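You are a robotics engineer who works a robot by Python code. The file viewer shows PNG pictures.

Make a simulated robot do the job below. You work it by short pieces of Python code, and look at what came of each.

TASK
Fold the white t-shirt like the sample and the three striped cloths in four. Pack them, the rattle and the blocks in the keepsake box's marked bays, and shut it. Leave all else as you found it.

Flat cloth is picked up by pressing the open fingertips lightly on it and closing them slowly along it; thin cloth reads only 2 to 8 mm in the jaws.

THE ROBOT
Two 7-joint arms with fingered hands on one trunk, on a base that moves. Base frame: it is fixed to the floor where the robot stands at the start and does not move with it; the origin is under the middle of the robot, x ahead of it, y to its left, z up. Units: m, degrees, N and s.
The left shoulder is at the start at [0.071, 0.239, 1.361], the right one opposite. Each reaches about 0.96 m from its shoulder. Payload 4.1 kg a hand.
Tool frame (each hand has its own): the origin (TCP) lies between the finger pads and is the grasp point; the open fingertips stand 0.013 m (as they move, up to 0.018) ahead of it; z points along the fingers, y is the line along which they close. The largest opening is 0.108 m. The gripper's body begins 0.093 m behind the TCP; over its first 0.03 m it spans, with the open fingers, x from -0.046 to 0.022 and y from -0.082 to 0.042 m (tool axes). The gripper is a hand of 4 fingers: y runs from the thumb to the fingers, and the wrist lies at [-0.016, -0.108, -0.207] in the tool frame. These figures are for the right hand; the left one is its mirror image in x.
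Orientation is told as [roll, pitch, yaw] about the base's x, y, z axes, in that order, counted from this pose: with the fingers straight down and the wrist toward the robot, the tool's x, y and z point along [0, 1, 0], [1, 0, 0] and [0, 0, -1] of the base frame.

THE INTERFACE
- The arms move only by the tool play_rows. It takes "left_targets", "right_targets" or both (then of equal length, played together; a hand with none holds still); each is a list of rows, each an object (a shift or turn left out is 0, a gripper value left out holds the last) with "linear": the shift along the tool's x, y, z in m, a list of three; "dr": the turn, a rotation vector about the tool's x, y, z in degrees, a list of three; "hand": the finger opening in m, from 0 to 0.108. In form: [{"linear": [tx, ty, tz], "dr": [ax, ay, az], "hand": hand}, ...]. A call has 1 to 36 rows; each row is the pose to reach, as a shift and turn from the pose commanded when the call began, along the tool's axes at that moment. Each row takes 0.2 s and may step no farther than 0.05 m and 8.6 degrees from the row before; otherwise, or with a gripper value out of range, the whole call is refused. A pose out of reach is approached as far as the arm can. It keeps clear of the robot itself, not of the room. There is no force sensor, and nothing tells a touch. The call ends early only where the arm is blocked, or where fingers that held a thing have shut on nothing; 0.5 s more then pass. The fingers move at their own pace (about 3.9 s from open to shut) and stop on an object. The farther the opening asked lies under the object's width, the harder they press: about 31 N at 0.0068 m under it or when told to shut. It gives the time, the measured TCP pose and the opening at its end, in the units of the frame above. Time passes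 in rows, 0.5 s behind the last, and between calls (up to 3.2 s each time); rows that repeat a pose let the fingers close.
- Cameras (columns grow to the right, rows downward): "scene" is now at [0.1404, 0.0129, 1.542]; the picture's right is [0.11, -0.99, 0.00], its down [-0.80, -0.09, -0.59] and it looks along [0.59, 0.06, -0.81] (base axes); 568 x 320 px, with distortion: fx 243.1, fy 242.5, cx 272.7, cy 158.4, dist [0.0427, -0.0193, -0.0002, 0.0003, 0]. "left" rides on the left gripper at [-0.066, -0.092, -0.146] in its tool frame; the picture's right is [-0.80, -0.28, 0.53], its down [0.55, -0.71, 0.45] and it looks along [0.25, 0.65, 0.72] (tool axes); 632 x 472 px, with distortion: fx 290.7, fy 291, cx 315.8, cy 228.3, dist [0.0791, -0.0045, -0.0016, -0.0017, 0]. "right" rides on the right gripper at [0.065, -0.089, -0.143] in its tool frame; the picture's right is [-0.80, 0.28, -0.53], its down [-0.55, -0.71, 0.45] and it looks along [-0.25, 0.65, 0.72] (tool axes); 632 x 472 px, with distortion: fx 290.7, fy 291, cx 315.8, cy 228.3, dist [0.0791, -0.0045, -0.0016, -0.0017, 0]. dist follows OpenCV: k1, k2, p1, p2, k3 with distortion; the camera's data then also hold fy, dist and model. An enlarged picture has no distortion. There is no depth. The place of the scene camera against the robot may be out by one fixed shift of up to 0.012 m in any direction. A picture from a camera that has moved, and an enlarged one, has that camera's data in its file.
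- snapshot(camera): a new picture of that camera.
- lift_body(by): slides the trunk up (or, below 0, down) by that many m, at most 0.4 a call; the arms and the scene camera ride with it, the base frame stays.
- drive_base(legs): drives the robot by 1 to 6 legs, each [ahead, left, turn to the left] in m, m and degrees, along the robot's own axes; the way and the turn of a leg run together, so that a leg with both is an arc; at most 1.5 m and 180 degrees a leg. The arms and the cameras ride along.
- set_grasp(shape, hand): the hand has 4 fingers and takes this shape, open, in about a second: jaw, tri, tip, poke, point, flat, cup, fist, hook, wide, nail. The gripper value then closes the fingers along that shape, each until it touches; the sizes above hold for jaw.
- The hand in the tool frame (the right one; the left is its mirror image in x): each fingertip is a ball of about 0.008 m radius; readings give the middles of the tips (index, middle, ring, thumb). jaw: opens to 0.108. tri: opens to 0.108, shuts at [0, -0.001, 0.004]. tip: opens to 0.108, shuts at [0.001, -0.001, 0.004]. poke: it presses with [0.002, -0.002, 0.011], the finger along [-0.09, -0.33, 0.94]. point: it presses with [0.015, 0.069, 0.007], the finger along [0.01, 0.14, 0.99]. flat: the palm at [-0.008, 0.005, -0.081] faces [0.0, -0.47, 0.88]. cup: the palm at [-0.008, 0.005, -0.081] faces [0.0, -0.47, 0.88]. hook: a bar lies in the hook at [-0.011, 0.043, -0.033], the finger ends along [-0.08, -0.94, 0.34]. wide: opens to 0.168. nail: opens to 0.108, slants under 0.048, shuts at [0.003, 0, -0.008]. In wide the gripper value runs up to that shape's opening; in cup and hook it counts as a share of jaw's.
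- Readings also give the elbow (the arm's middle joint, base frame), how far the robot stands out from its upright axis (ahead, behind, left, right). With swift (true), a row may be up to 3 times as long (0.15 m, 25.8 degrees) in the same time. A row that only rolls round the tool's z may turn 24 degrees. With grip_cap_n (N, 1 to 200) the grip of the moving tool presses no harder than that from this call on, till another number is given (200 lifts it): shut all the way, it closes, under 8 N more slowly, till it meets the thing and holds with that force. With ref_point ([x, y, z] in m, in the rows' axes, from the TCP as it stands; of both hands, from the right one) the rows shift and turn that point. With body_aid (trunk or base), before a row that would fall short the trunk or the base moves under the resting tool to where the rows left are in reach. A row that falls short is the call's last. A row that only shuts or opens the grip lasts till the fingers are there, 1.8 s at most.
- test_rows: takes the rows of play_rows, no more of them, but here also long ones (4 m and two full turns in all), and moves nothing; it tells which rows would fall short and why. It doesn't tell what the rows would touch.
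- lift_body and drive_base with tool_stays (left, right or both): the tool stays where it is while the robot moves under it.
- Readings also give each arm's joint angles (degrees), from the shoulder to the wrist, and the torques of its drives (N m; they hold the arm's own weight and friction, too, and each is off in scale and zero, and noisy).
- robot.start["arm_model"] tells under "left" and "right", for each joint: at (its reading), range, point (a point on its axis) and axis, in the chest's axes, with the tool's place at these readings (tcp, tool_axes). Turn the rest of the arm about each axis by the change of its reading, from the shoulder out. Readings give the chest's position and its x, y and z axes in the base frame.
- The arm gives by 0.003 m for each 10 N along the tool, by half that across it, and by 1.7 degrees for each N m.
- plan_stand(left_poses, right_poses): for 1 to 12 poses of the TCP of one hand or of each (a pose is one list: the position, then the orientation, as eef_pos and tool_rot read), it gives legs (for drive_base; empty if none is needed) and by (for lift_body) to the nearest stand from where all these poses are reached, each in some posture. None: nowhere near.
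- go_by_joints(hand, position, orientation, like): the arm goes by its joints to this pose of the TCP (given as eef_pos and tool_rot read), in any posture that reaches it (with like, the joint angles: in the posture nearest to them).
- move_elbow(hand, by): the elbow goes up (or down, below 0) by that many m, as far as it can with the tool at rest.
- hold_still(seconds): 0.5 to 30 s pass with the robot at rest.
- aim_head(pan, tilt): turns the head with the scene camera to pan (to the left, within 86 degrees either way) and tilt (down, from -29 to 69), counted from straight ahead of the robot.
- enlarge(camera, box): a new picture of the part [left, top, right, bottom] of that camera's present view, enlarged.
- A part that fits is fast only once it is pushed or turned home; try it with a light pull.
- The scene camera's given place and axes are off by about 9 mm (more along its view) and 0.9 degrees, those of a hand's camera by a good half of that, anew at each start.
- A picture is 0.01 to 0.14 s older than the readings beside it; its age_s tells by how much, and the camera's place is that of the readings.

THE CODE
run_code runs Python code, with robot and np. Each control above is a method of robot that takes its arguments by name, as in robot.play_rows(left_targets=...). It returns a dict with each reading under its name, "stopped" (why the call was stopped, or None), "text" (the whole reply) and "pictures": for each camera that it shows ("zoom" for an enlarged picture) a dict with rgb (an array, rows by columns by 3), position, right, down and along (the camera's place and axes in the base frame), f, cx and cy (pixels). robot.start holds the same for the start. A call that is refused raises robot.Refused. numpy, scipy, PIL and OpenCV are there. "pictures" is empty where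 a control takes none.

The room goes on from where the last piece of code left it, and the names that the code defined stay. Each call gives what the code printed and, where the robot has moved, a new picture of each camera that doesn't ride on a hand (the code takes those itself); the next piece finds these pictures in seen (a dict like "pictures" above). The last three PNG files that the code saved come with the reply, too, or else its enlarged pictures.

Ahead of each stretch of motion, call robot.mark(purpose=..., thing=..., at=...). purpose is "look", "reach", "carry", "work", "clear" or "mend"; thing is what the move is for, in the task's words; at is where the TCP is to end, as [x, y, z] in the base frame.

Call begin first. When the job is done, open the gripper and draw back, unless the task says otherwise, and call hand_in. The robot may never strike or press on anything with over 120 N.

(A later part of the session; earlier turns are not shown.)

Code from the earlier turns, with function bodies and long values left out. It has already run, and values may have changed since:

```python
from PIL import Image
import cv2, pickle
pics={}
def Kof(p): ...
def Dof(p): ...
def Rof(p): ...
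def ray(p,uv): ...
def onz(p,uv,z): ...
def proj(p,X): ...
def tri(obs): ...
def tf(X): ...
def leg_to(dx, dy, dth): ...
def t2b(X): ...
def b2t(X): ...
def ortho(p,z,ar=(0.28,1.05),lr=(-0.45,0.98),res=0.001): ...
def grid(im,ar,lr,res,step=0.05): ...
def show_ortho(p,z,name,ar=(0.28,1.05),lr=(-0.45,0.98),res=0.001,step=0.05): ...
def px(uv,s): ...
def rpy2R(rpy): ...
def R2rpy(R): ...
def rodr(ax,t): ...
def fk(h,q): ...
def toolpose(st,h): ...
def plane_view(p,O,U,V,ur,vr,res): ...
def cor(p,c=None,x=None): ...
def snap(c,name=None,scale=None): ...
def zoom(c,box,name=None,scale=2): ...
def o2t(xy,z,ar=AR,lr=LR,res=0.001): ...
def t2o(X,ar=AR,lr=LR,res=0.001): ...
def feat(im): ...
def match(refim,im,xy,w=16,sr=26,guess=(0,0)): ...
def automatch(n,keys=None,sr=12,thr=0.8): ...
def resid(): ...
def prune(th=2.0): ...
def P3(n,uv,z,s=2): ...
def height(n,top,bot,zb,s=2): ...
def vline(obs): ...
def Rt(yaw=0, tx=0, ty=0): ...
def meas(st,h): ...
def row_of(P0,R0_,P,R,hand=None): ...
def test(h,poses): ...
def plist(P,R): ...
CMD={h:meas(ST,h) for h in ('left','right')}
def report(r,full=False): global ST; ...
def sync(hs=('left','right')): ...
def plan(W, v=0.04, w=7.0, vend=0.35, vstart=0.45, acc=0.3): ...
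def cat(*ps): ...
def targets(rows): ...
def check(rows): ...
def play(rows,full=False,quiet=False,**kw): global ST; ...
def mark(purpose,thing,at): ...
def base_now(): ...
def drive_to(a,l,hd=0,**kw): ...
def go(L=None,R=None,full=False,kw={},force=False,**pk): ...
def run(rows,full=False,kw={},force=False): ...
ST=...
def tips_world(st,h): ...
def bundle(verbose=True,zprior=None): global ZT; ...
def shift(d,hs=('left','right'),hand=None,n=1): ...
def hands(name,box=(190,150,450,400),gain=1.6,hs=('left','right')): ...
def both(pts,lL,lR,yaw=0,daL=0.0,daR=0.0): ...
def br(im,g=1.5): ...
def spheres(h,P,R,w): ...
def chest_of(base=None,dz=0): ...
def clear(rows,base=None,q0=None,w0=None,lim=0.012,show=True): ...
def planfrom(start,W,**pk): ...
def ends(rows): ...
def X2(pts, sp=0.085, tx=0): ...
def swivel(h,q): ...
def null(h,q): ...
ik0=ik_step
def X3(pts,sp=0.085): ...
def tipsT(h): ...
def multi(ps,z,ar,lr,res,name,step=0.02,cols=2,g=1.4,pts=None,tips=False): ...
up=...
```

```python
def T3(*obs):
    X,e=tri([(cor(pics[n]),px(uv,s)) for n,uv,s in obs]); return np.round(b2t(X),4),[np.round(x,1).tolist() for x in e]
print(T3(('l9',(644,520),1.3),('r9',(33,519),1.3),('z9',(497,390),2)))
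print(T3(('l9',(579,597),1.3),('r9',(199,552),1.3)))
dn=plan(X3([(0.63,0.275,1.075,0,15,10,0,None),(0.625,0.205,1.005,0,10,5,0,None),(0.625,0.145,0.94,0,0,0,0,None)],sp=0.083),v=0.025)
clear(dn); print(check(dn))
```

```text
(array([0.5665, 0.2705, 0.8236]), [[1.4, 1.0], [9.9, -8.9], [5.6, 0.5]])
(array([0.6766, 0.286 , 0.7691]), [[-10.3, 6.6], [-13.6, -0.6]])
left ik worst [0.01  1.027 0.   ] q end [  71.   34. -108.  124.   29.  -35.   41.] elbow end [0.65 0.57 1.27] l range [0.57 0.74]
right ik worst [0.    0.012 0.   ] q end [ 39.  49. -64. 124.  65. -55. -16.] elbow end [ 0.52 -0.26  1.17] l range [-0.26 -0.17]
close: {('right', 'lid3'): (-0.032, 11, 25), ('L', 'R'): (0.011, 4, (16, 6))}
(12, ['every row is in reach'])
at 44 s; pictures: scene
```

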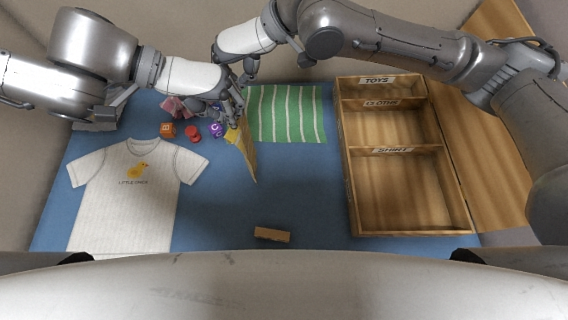

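```python
for lean in (20,30):
  for dl in (0.0,0.03):
    dn=plan(X3([(0.63,0.29+dl,1.085,0,20,0,0,None),(0.625,0.215+dl,1.01,0,lean,-lean*.7,0,None),(0.625,0.15+dl,0.94,0,lean,-lean,0,None),(0.625,0.19+dl,0.88,0,lean*.6,-lean*.6,0,None),(0.625,0.255+dl,0.825,0,0,0,0,None)],sp=0.083),v=0.025)
    print(lean,dl,check(dn)); clear(dn)
snap('left','l9',1.3);snap('right','r9',1.3);_=zoom('scene',[200,90,330,220],'z9')
```

```text
20 0.0 (19, ['every row is in reach'])
left ik worst [0.009 0.901 0.   ] q end [  55.   44. -110.  115.   23.  -23.   26.] elbow end [0.58 0.65 1.21] l range [0.65 0.75]
right ik worst [ 0.     0.022 18.   ] q end [ 39.  30. -75. 103.  53. -47. -14.] elbow end [ 0.54 -0.16  1.1 ] l range [-0.21 -0.15]
close: {('L', 'R'): (0.011, 2, (16, 6))}
20 0.03 (19, ['every row is in reach'])
left ik worst [0.008 0.828 0.   ] q end [  53.   48. -109.  117.   25.  -22.   22.] elbow end [0.56 0.68 1.21] l range [0.67 0.76]
right ik worst [ 0.     0.022 18.   ] q end [ 41.  26. -77. 100.  52. -47. -11.] elbow end [ 0.55 -0.13  1.1 ] l range [-0.18 -0.11]
close: {('L', 'R'): (0.011, 2, (16, 6))}
30 0.0 (19, ['every row is in reach'])
left ik worst [0.009 0.931 0.   ] q end [  53.   44. -108.  116.   25.  -24.   24.] elbow end [0.57 0.66 1.2 ] l range [0.66 0.76]
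right ik worst [ 0.     0.002 16.   ] q end [ 41.  30. -77. 103.  53. -46. -13.] elbow end [ 0.55 -0.16  1.11] l range [-0.17 -0.14]
close: {('L', 'R'): (0.011, 2, (16, 6))}
30 0.03 (19, ['every row is in reach'])
left ik worst [0.009 0.867 0.   ] q end [  51.   48. -106.  117.   28.  -24.   17.] elbow end [0.55 0.68 1.21] l range [0.68 0.77]
right ik worst [0.    0.001 2.   ] q end [ 42.  26. -78. 100.  52. -46. -10.] elbow end [ 0.55 -0.13  1.11] l range [-0.16 -0.11]
close: {('L', 'R'): (0.011, 2, (16, 6))}
at 44 s; pictures: scene, l9.png, r9.png, z9.png
```

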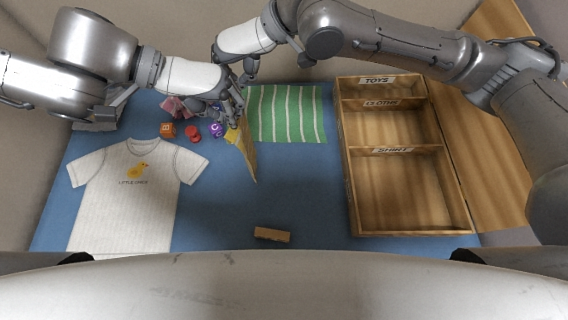

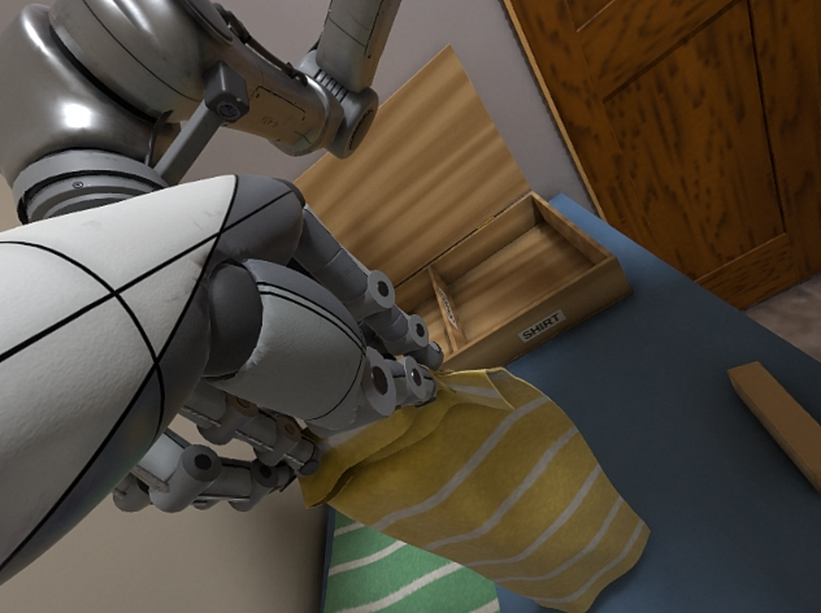

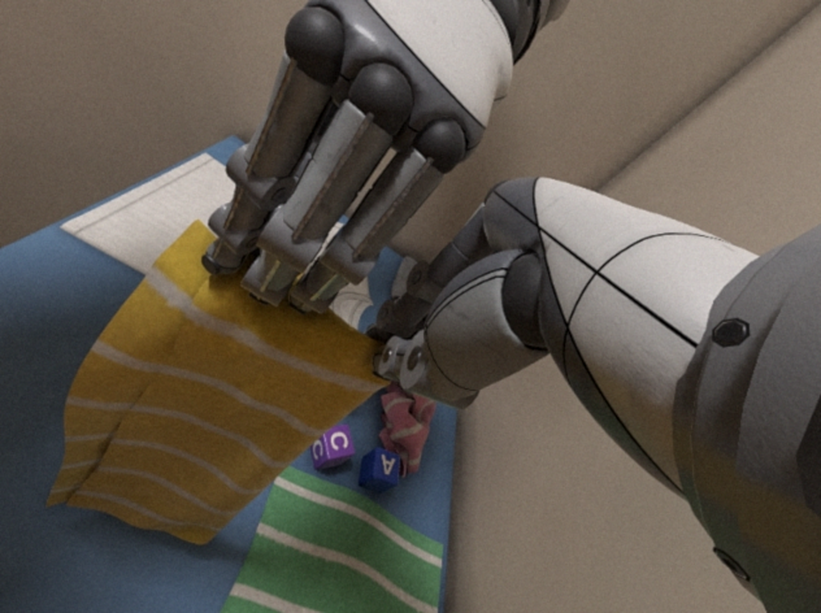

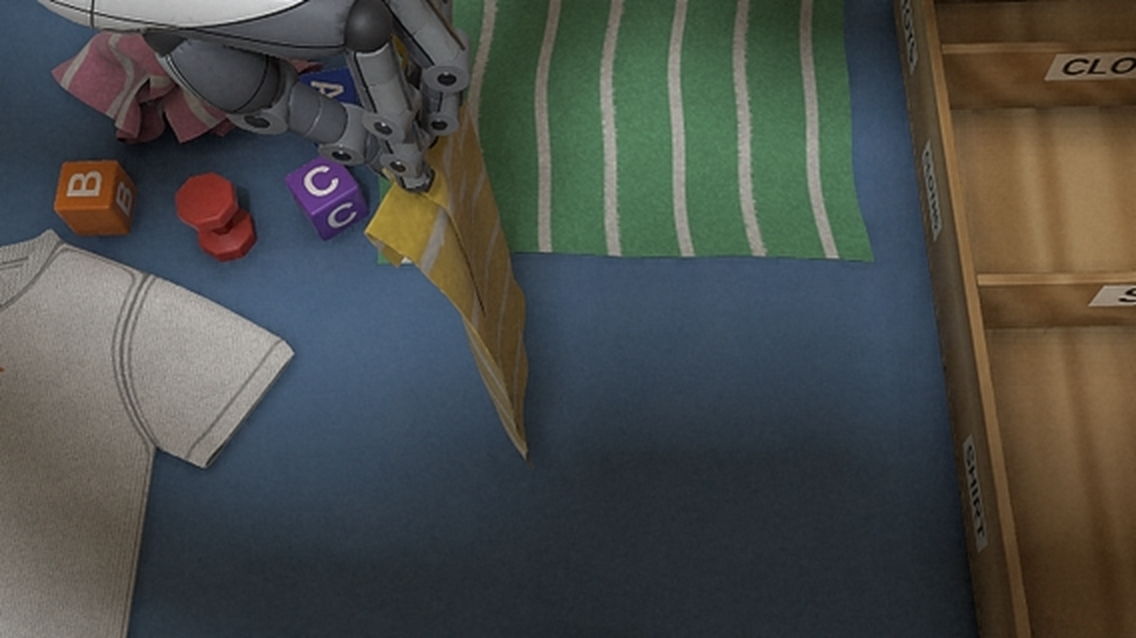

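```python
mark('work','yellow striped cloth',(0.667,0.255,0.83))
dn=plan(X3([(0.633,0.272,1.092,0,22,0,0,None),(0.628,0.205,1.015,0,30,-21,0,None),(0.626,0.145,0.942,0,30,-30,0,None),(0.626,0.18,0.885,0,20,-20,0,None),(0.626,0.25,0.83,0,5,-5,0,None)],sp=0.083),v=0.025)
run(dn,full=True)
ar=(0.50,0.76);lr=(0.06,0.40)
snap('left','l9',1.3);snap('right','r9',1.3)
multi([zoom('scene',[210,120,330,220]),pics['l9'],pics['r9']],0.782,ar,lr,0.0006,'m1',cols=3,tips=True)
```

```text
L [0.585  0.2499 0.8317] err mm [ 0.5 -0.1  1.7] deg [-0.1  0.2  0.1] w 0.0 elbow [0.55 0.67 1.19]
   q [50.3, 45.5, -105.1, 115.6, 24.0, -20.2, 20.8] tau [13.98, 4.58, 4.22, 7.2, -0.52, 0.81, 0.17] 
   tips [[-0.0102, 0.0017, 0.004], [0.0115, 0.0016, 0.0046], [0.0276, -0.0002, 0.0015], [-0.0013, -0.0085, 0.0026]]
R [0.6656 0.2507 0.8304] err mm [-1.9  0.7  0.4] deg [ 0.1  0.3 -0.3] w 0.0 elbow [ 0.55 -0.15  1.12]
   q [42.0, 29.3, -77.1, 104.2, 51.8, -51.6, -9.7] tau [19.83, 3.49, 8.62, 4.54, -1.66, 0.77, -0.17] 
   tips [[0.0107, 0.0067, 0.0047], [-0.0072, 0.0061, 0.0058], [-0.0271, -0.0002, 0.0001], [0.0018, -0.0042, 0.0024]]
base [0.209 0.217] 0.5 chest z 1.3605 out [0.52, 0.29, 0.53, 0.43] t 48.0
at 48 s; pictures: scene, l9.png, r9.png, m1.png
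```

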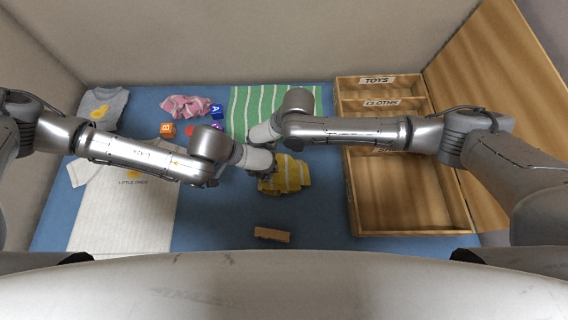

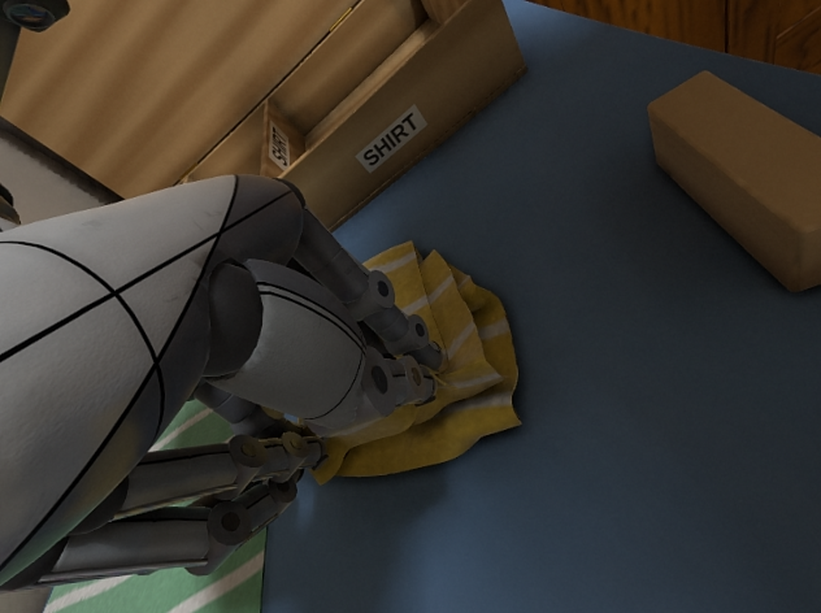

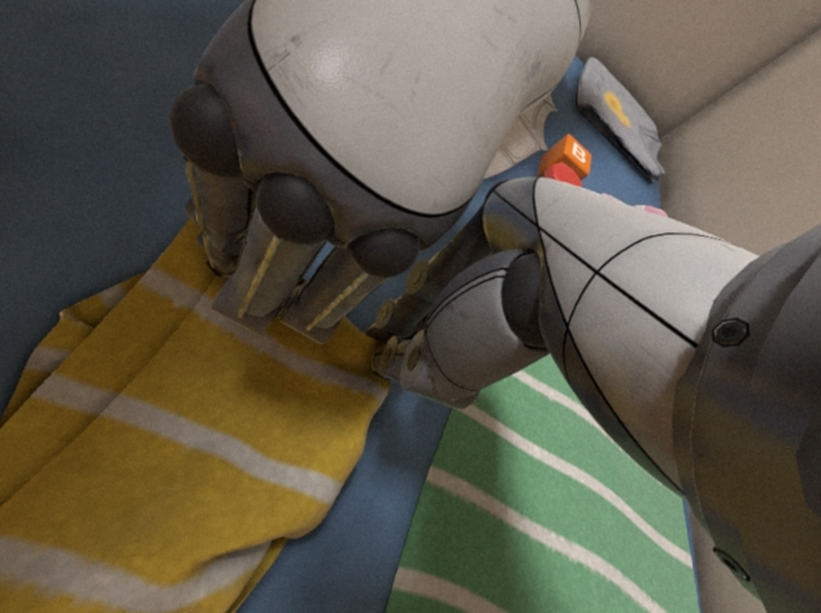

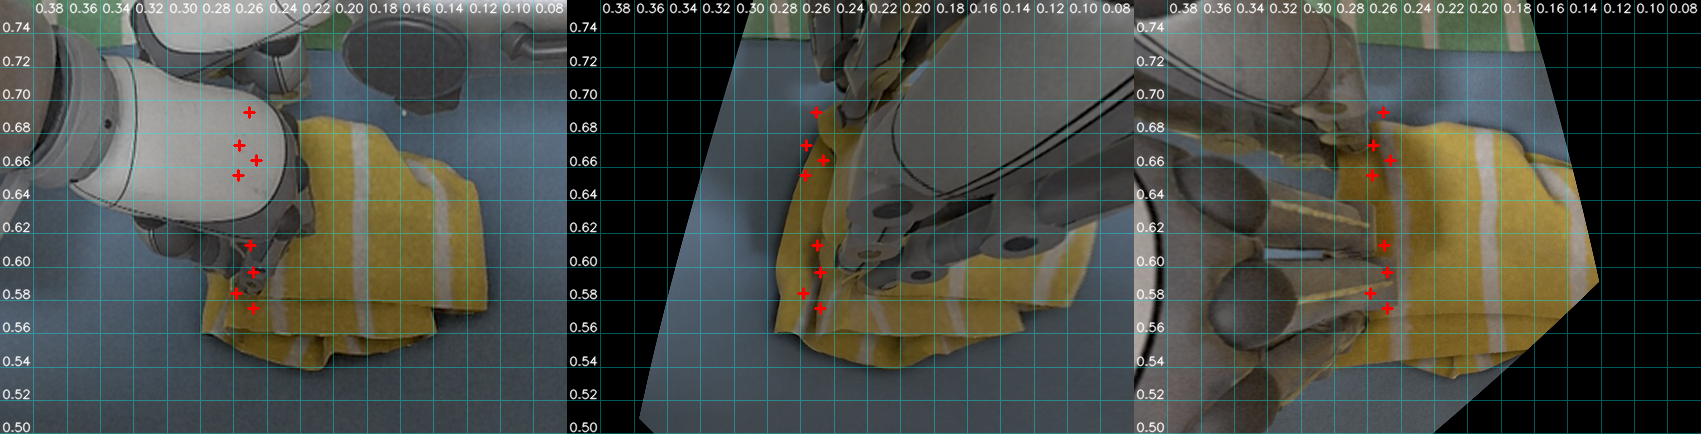

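```python
def zshow(c,box,name,g=1.6,s=1.6):
    z=zoom(c,box,name,None); im=Image.fromarray(br(z['rgb'],g)); im.resize((int(im.width*s),int(im.height*s)),Image.LANCZOS).save(name+'.png'); return z
zshow('scene',[235,140,330,205],'za',s=2);zshow('left',[220,165,420,385],'zb');_=zshow('right',[0,150,330,470],'zc')
```

```text
at 48 s; pictures: za.png, zb.png, zc.png
```

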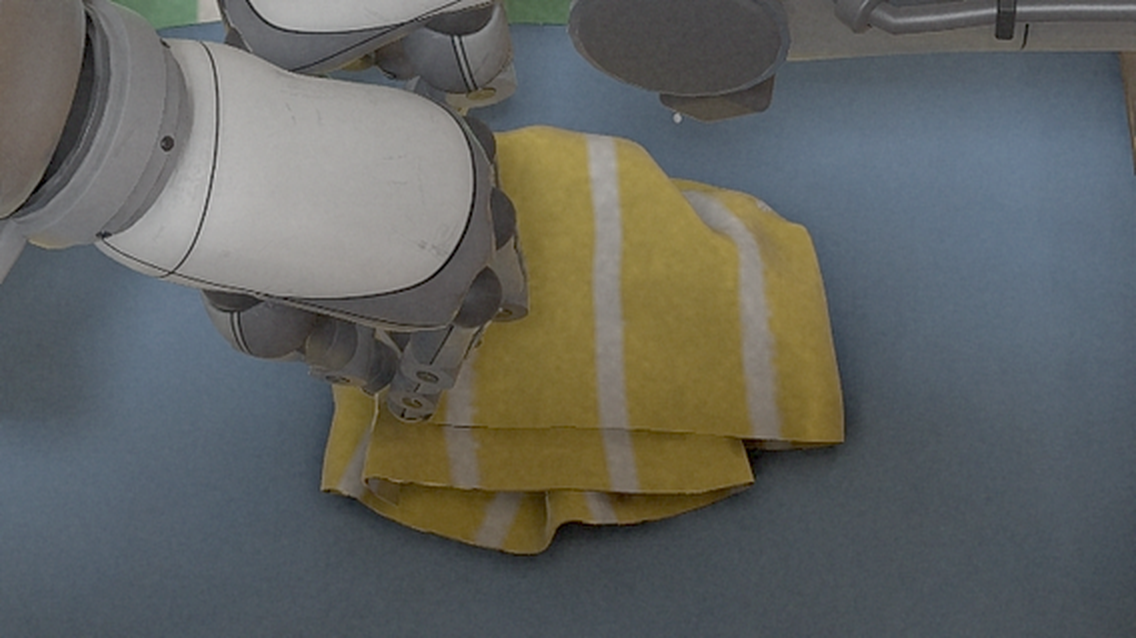

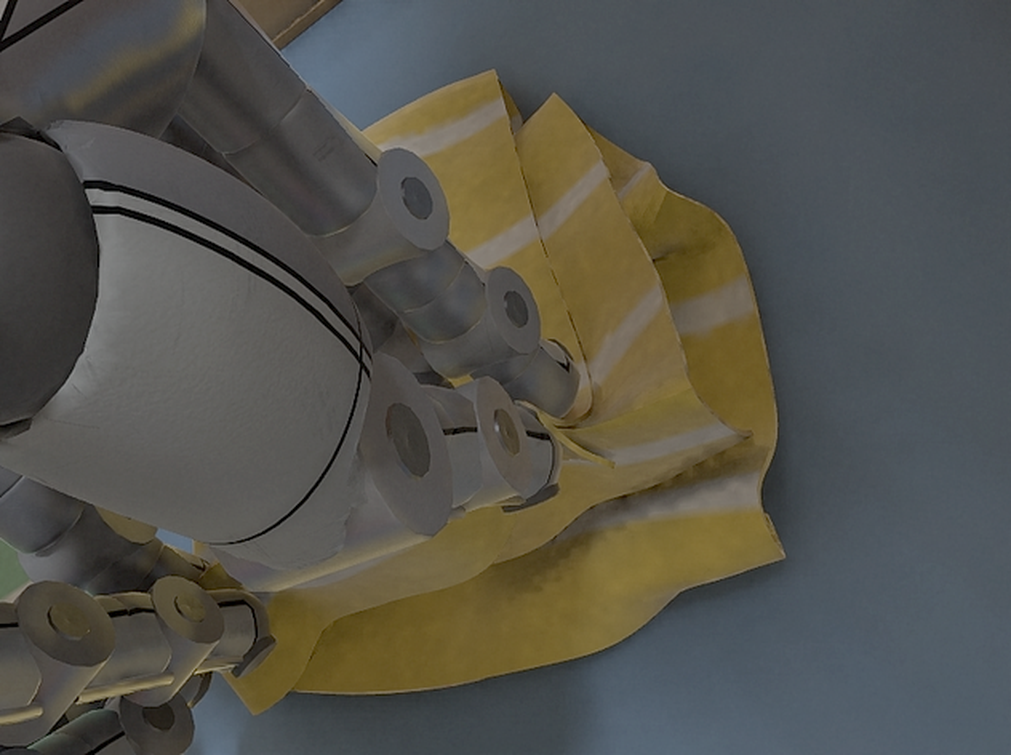

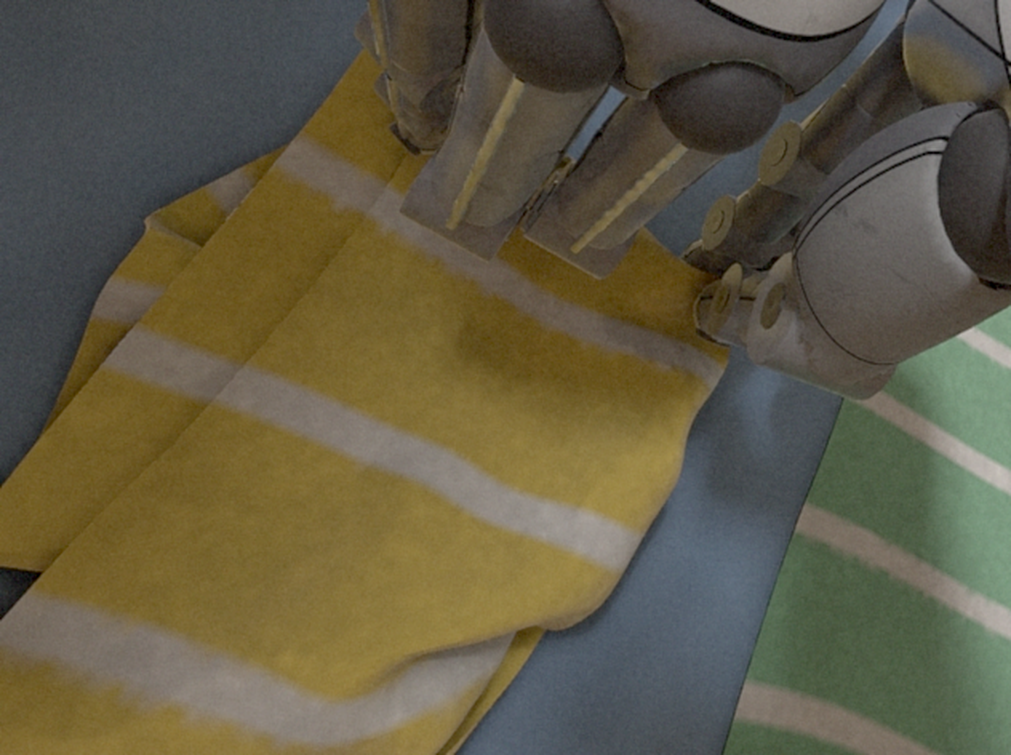

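```python
mark('mend','yellow striped cloth',(0.667,0.15,0.945))
up=plan(X3([(0.628,0.26,0.93,0,10,-3,0,None),(0.635,0.33,1.05,0,15,5,0,None),(0.64,0.36,1.108,0,18,12,0,None)],sp=0.083),v=0.035,vend=0.2)
dn=planfrom(ends(up),X3([(0.635,0.305,1.085,0,22,3,0,None),(0.63,0.22,1.02,0,28,-18,0,None),(0.626,0.135,0.95,0,30,-30,0,None)],sp=0.083),v=0.018,vstart=0.3)
rows=cat(up,dn); print(check(rows)); clear(rows)
run(rows)
zshow('scene',[215,130,335,210],'za',s=2);zshow('left',[200,165,480,440],'zb');_=zshow('right',[0,150,330,470],'zc')
```

```text
(30, ['every row is in reach'])
left ik worst [ 0.002  0.183 15.   ] q end [ 42.  42. -87. 121.  31. -12.  12.] elbow end [0.53 0.66 1.15] l range [0.66 0.76]
right ik worst [0.    0.013 0.   ] q end [ 57.  39. -79. 121.  61. -79.   3.] elbow end [ 0.61 -0.19  1.22] l range [-0.19 -0.11]
close: {('L', 'R'): (0.011, 6, (16, 6))}
L [0.5849 0.1344 0.9518] err mm [ 0.4 -0.6  1.8] deg [0.1 0.1 0.6] w 0.0 elbow [0.54 0.66 1.16]
R [0.6664 0.1342 0.9498] err mm [-1.1 -0.8 -0.2] deg [-0.1 -0.1 -0.2] w 0.0 elbow [ 0.6  -0.19  1.22]
base [0.209 0.217] 0.5 chest z 1.3604 out [0.52, 0.29, 0.51, 0.47] t 54.6
at 55 s; pictures: scene, za.png, zb.png, zc.png
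```

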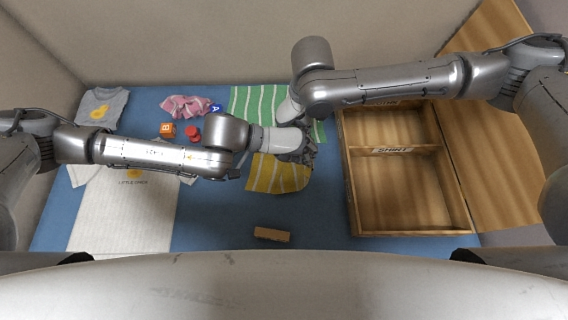

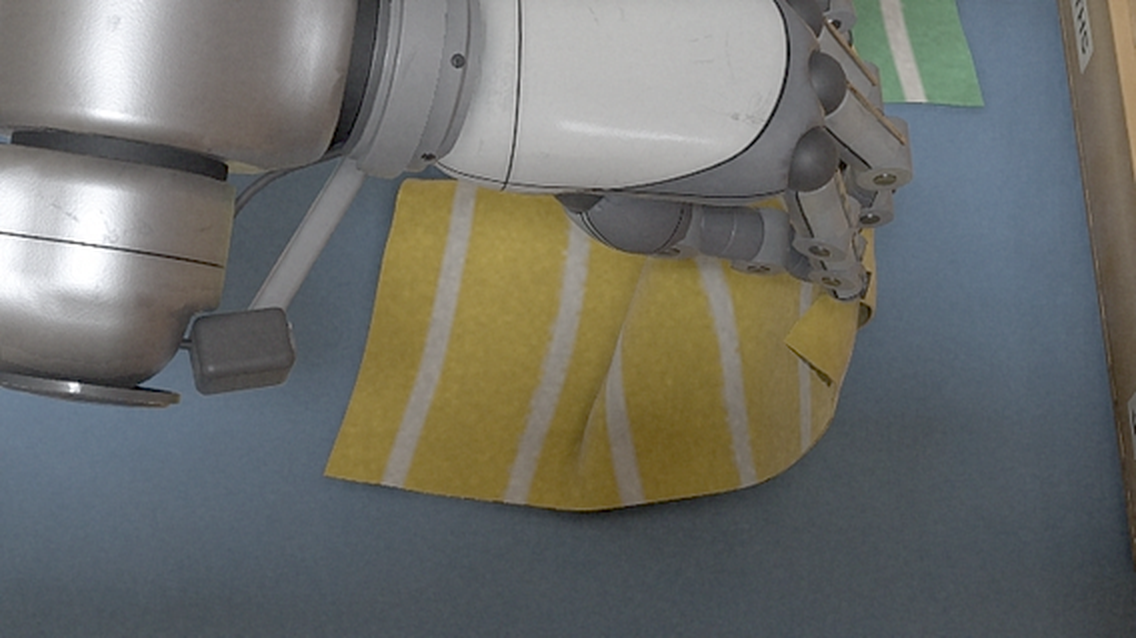

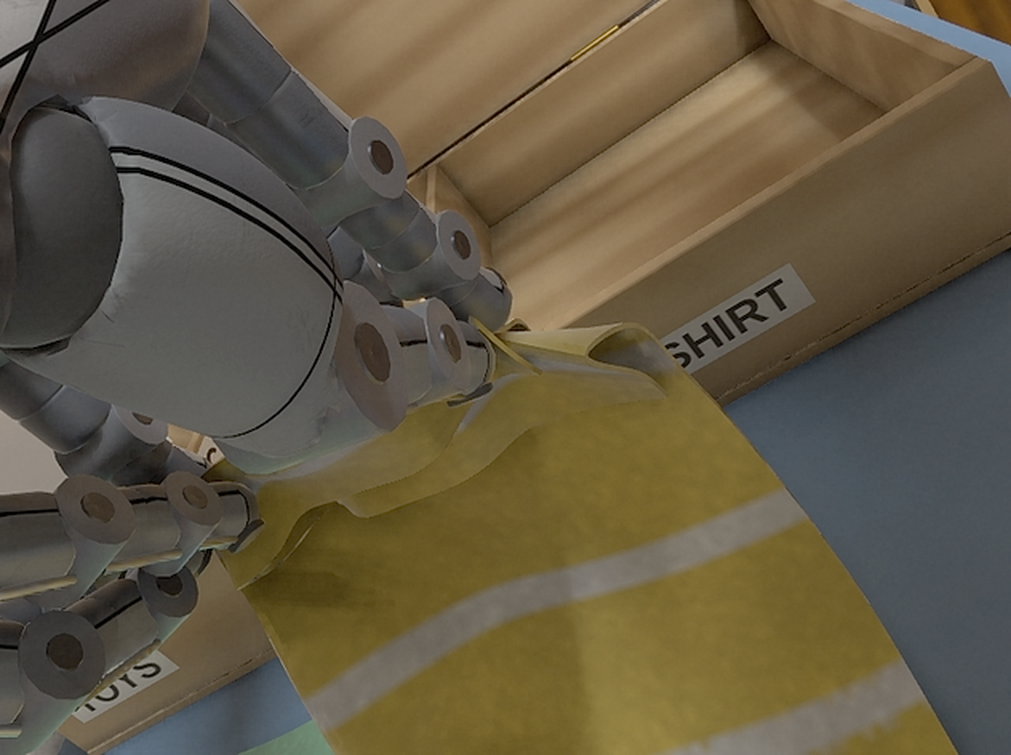

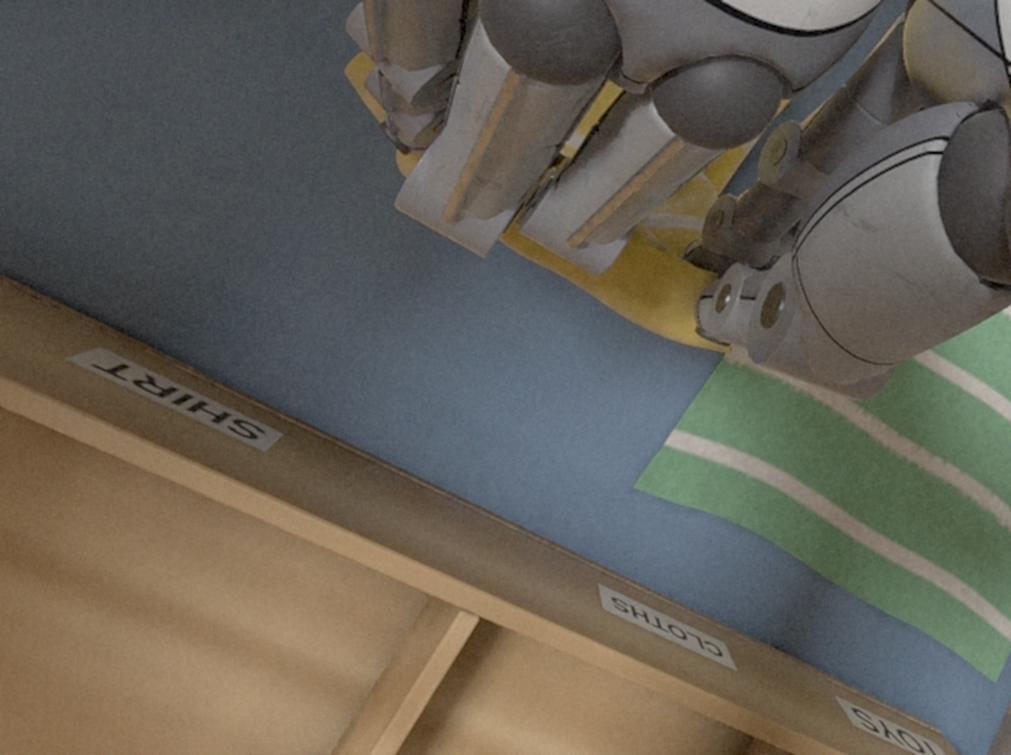

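```python
snap('left','l9',1.5)
multi([pics['za'],pics['l9']],0.782,(0.50,0.74),(0.08,0.38),0.0004,'m1',cols=2,tips=True)
```

```text
at 55 s; pictures: l9.png, m1.png
```

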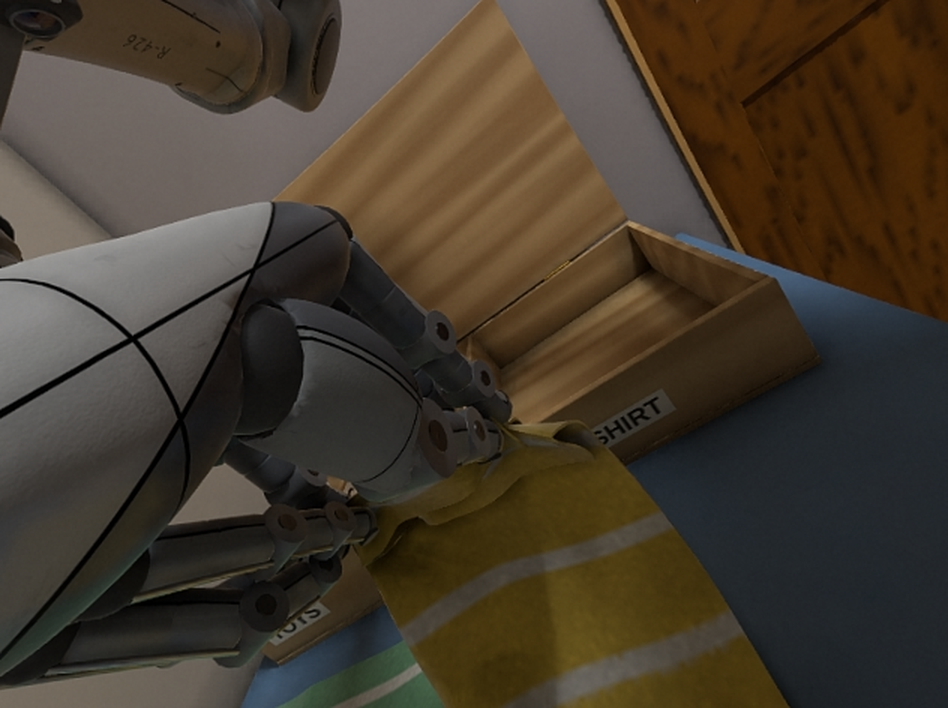

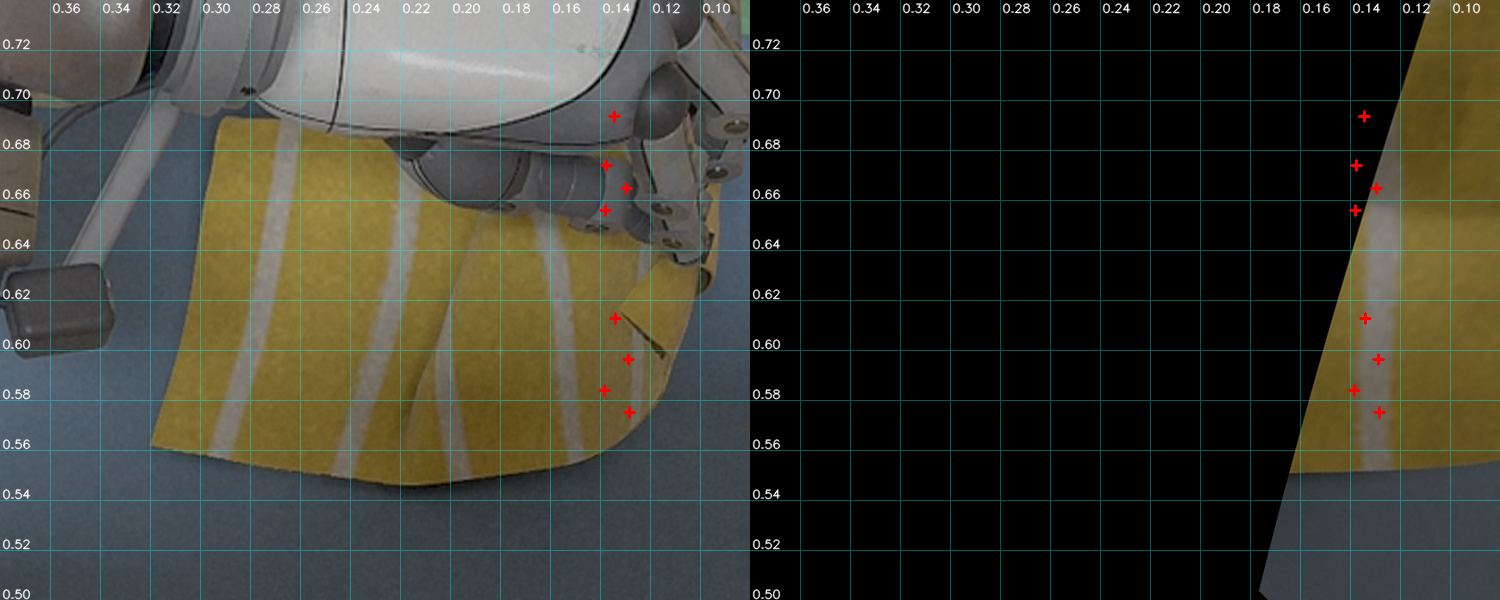

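```python
mark('mend','yellow striped cloth',(0.68,0.33,1.125))
up=plan(X3([(0.63,0.22,1.04,0,25,-12,0,None),(0.64,0.33,1.125,0,18,12,0,None)],sp=0.083),v=0.045,vend=0.6)
clear(up); run(up)
zshow('left',[200,250,540,472],'zb');zshow('right',[0,150,330,470],'zc');_=zshow('scene',[195,100,285,200],'za',s=2)
```

```text
left ik worst [0.01  0.977 6.   ] q end [ 100.   77. -134.  142.   37.    8.   25.] elbow end [0.51 0.75 1.5 ] l range [0.67 0.75]
right ik worst [0.    0.001 3.   ] q end [ 58.  32. -58. 123.  68. -58.   5.] elbow end [ 0.63 -0.14  1.21] l range [-0.19 -0.14]
close: {('L', 'R'): (0.011, 3, (16, 6))}
L [0.5991 0.3305 1.1272] err mm [0.6 0.5 2.2] deg [-0.3  0.  -0.1] w 0.0 elbow [0.51 0.75 1.5 ]
R [0.6808 0.3308 1.1252] err mm [-0.7  0.8  0.2] deg [ 0.3  0.1 -0.1] w 0.0 elbow [ 0.62 -0.14  1.22]
base [0.209 0.217] 0.5 chest z 1.3604 out [0.53, 0.29, 0.61, 0.43] t 57.0
at 58 s; pictures: scene, zb.png, zc.png, za.png
```

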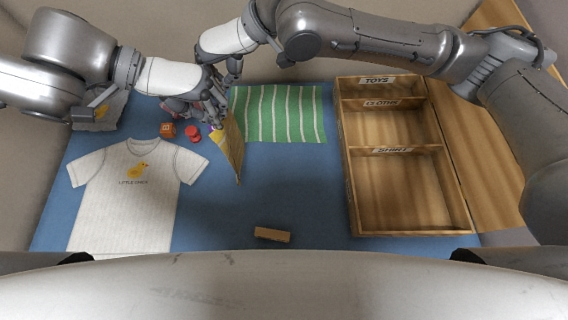

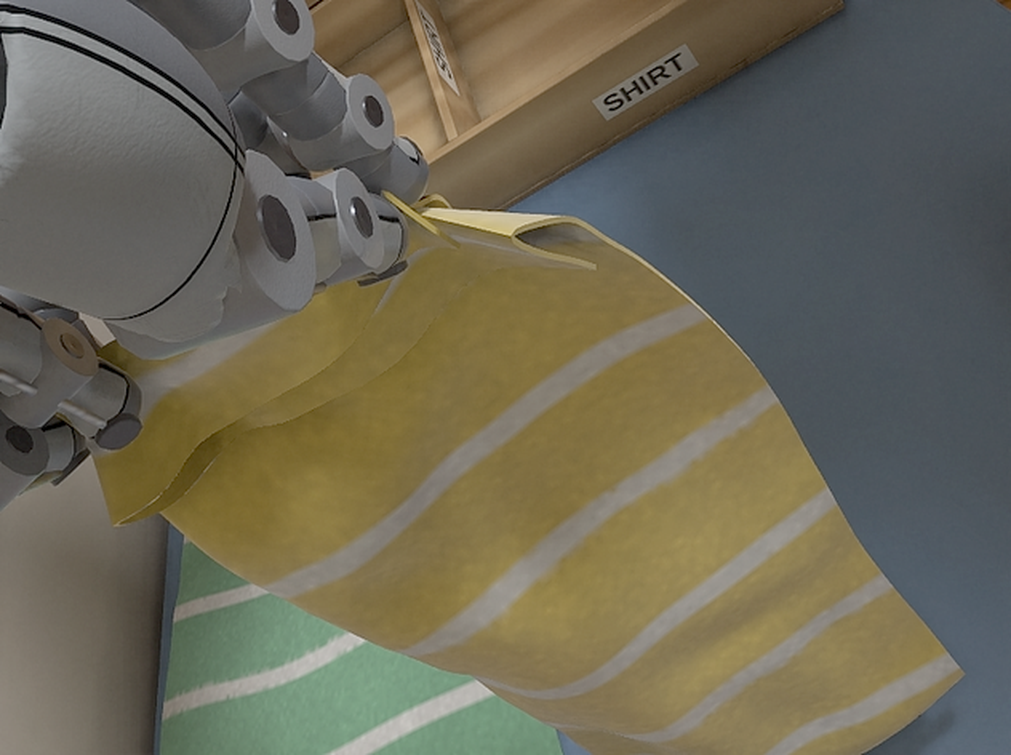

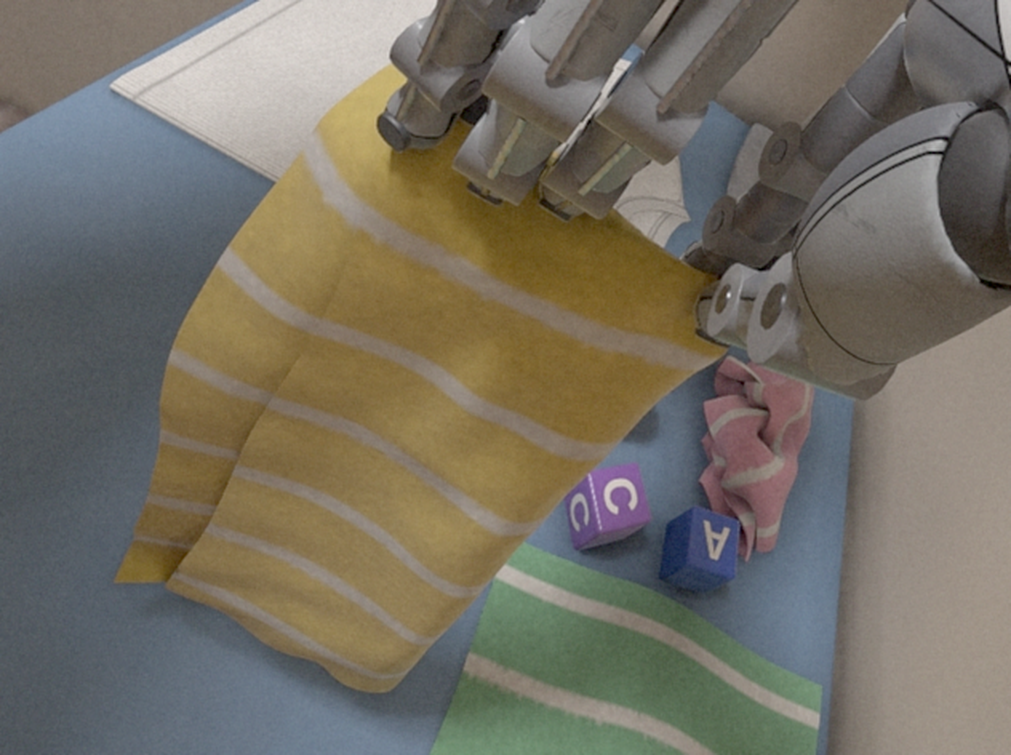

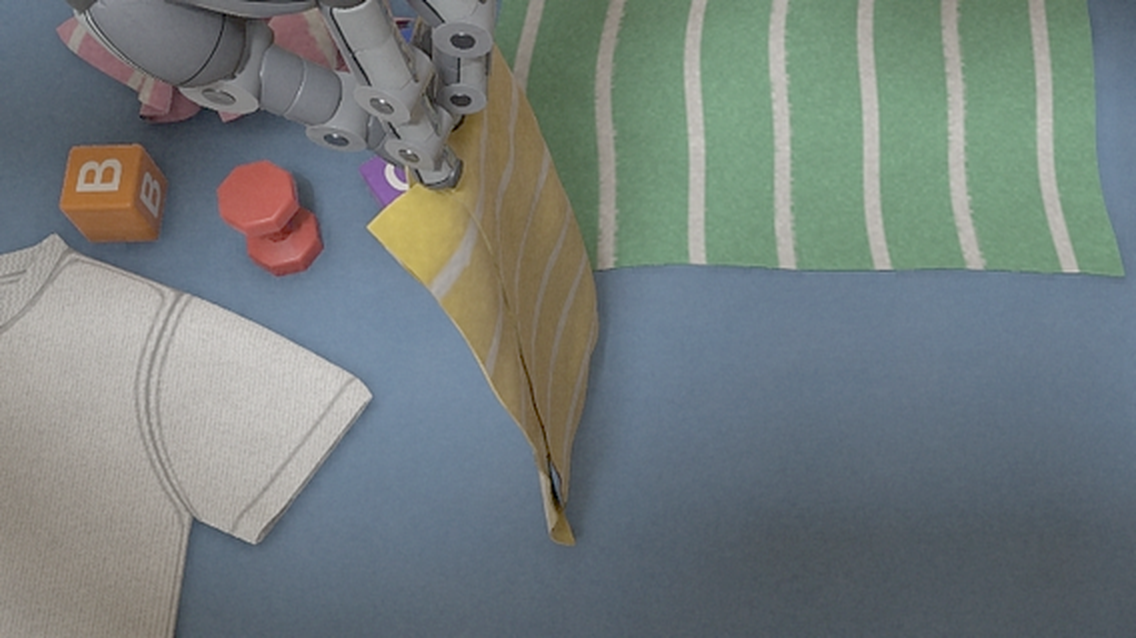

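```python
print(T3(('zb',(964,675),1.6),('zc',(115,582),1.6),('za',(574,545),2)))
print(T3(('zc',(385,692),1.6),('za',(597,340),2)))
pts=[(0.638,0.345,1.118,0,18,12,0,None),(0.634,0.30,1.098,0,22,0,0,None),(0.63,0.235,1.075,0,28,-18,0,None),(0.626,0.16,1.025,0,35,-33,0,None),(0.624,0.09,0.955,0,40,-42,0,None)]
dn=plan(X3(pts,sp=0.083),v=0.02,vstart=0.3); print(check(dn)); _=clear(dn)
```

```text
(array([0.5699, 0.3206, 0.7687]), [[-7.3, -13.2], [32.8, -21.0], [12.7, 9.4]])
(array([0.7101, 0.3198, 0.733 ]), [[10.6, -14.7], [10.9, 2.6]])
(19, ['every row is in reach'])
left ik worst [0.009 0.96  0.   ] q end [ 38.  36. -86. 114.  24.  -2.  15.] elbow end [0.52 0.63 1.11] l range [0.63 0.76]
right ik worst [0.    0.016 1.   ] q end [ 62.  40. -84. 122.  64. -86.   6.] elbow end [ 0.62 -0.18  1.24] l range [-0.18 -0.13]
close: {('L', 'R'): (0.011, 4, (16, 6))}
at 59 s; pictures: scene
```

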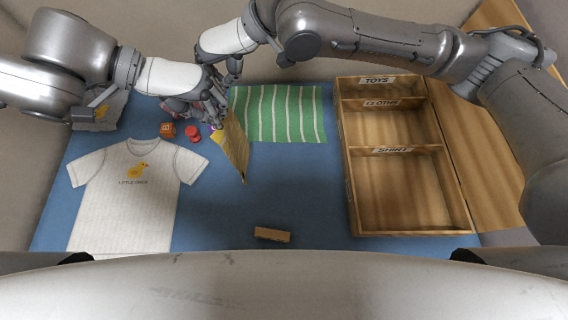

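```python
mark('work','yellow striped cloth',(0.666,0.09,0.955))
pts=[(0.637,0.325,1.105,0,19,10,0,None),(0.634,0.265,1.094,0,25,-8,0,None),(0.63,0.21,1.068,0,30,-22,0,None),(0.626,0.15,1.02,0,35,-33,0,None),(0.624,0.09,0.955,0,40,-42,0,None)]
dn=plan(X3(pts,sp=0.083),v=0.017,vstart=0.3); clear(dn); run(dn)
zshow('scene',[215,130,335,210],'za',s=2)
multi([pics['za']],0.782,(0.50,0.74),(0.04,0.34),0.0004,'m1',cols=1,tips=True)
```

```text
left ik worst [0.011 1.081 0.   ] q end [ 38.  36. -86. 114.  23.  -2.  16.] elbow end [0.52 0.63 1.11] l range [0.63 0.76]
right ik worst [ 0.     0.014 19.   ] q end [ 62.  40. -84. 122.  64. -87.   6.] elbow end [ 0.62 -0.18  1.24] l range [-0.18 -0.14]
close: {('L', 'R'): (0.011, 4, (16, 6))}
L [0.583  0.0895 0.9564] err mm [ 0.5 -0.5  1.4] deg [0.3 0.1 0.1] w 0.0 elbow [0.52 0.63 1.11]
R [0.6641 0.0891 0.9549] err mm [-1.4 -0.9 -0.1] deg [ 0.1  0.2 -0.2] w 0.0 elbow [ 0.62 -0.19  1.25]
base [0.209 0.217] 0.5 chest z 1.3604 out [0.52, 0.29, 0.48, 0.47] t 64.2
at 64 s; pictures: scene, za.png, m1.png
```

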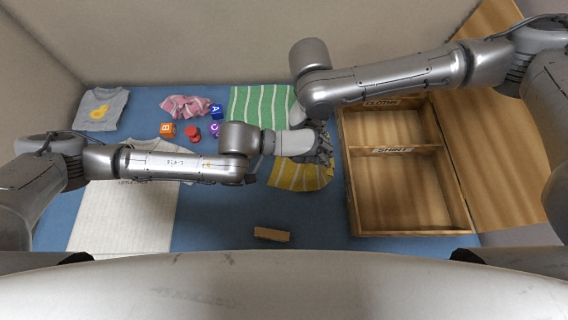

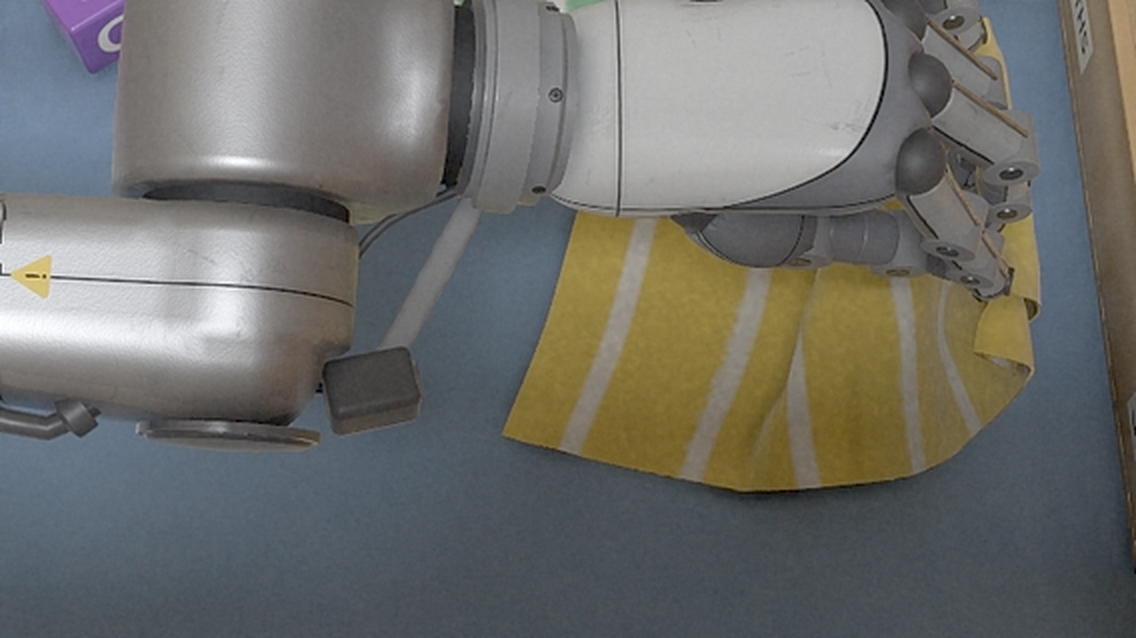

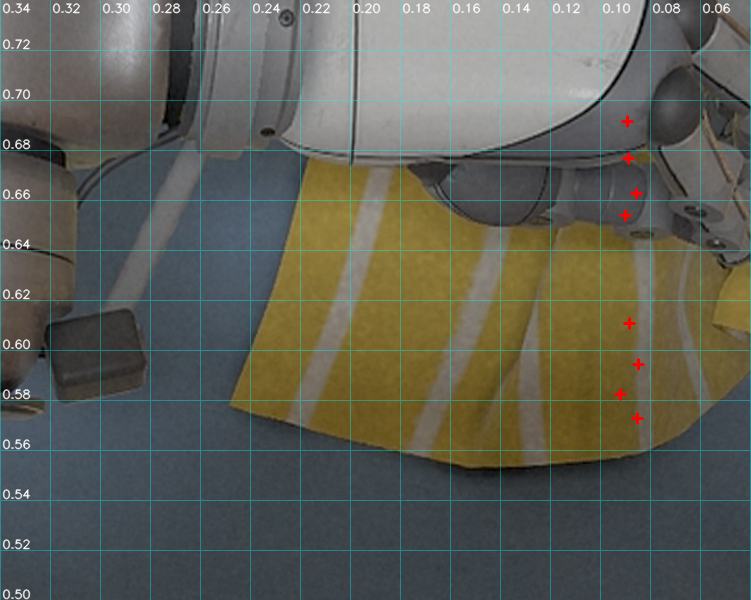

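```python
pts=[(0.615,0.125,0.90,0,30,-32,0,None),(0.585,0.135,0.855,0,20,-25,0,None),(0.565,0.10,0.82,0,10,-18,0,None),(0.555,0.075,0.803,0,5,-15,0,None)]
dn=plan(X3(pts,sp=0.083),v=0.02); print(check(dn)); qa=clear(dn)
for yaw in (90,60):
  ap=planfrom(ends(dn),{'left':[((0.51,0.10,0.85),Rt(-90),0.036),((0.57,0.21,0.84),Rt(-95,10),None),((0.58,0.215,0.792),Rt(-100,12),None)],
     'right':[((0.60,0.075,0.85),Rt(90,0,-15),0.036),((0.50,0.08,0.84),Rt(yaw,-10),None),((0.49,0.08,0.792),Rt(yaw,-12),None)]})
  print(check(cat(dn,ap))); clear(ap,q0=qa,w0=0.036)
```

```text
(13, ['every row is in reach'])
left ik worst [0.    0.013 0.   ] q end [ 37.  20. -95. 106.  21. -40.  18.] elbow end [0.52 0.53 1.07] l range [0.53 0.64]
right ik worst [0.    0.018 1.   ] q end [ 37.  50. -86. 118.  43. -50.  -6.] elbow end [ 0.5  -0.27  1.16] l range [-0.27 -0.18]
close: {('right', 'rightwall'): (0.004, 12, 25), ('right', 'lid3'): (-0.043, 12, 25), ('L', 'R'): (0.011, 6, (16, 16))}
(21, ['every row is in reach'])
left ik worst [0.    0.001 3.   ] q end [  42.   38. -100.  111.   19.  -30.    5.] elbow end [0.53 0.64 1.13] l range [0.54 0.64]
right ik worst [0.    0.003 4.   ] q end [ 11.  56. -82. 125.   9. -33.  -6.] elbow end [ 0.35 -0.32  1.12] l range [-0.33 -0.28]
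close: {('right', 'rightwall'): (-0.055, 5, 25), ('right', 'lid3'): (-0.072, 4, 25), ('L', 'R'): (-0.016, 3, (12, 9))}
(23, ['every row is in reach'])
left ik worst [0.    0.001 1.   ] q end [  42.   38. -100.  111.   19.  -30.    5.] elbow end [0.53 0.64 1.13] l range [0.54 0.64]
right ik worst [0.    0.002 7.   ] q end [ -4.  48. -72. 123. -17. -44.  25.] elbow end [ 0.27 -0.29  1.08] l range [-0.31 -0.28]
close: {('right', 'rightwall'): (-0.036, 5, 25), ('right', 'lid2'): (0.003, 5, 25), ('right', 'lid3'): (-0.08, 4, 25), ('L', 'R'): (-0.016, 3, (12, 6))}
at 68 s; pictures: scene
```

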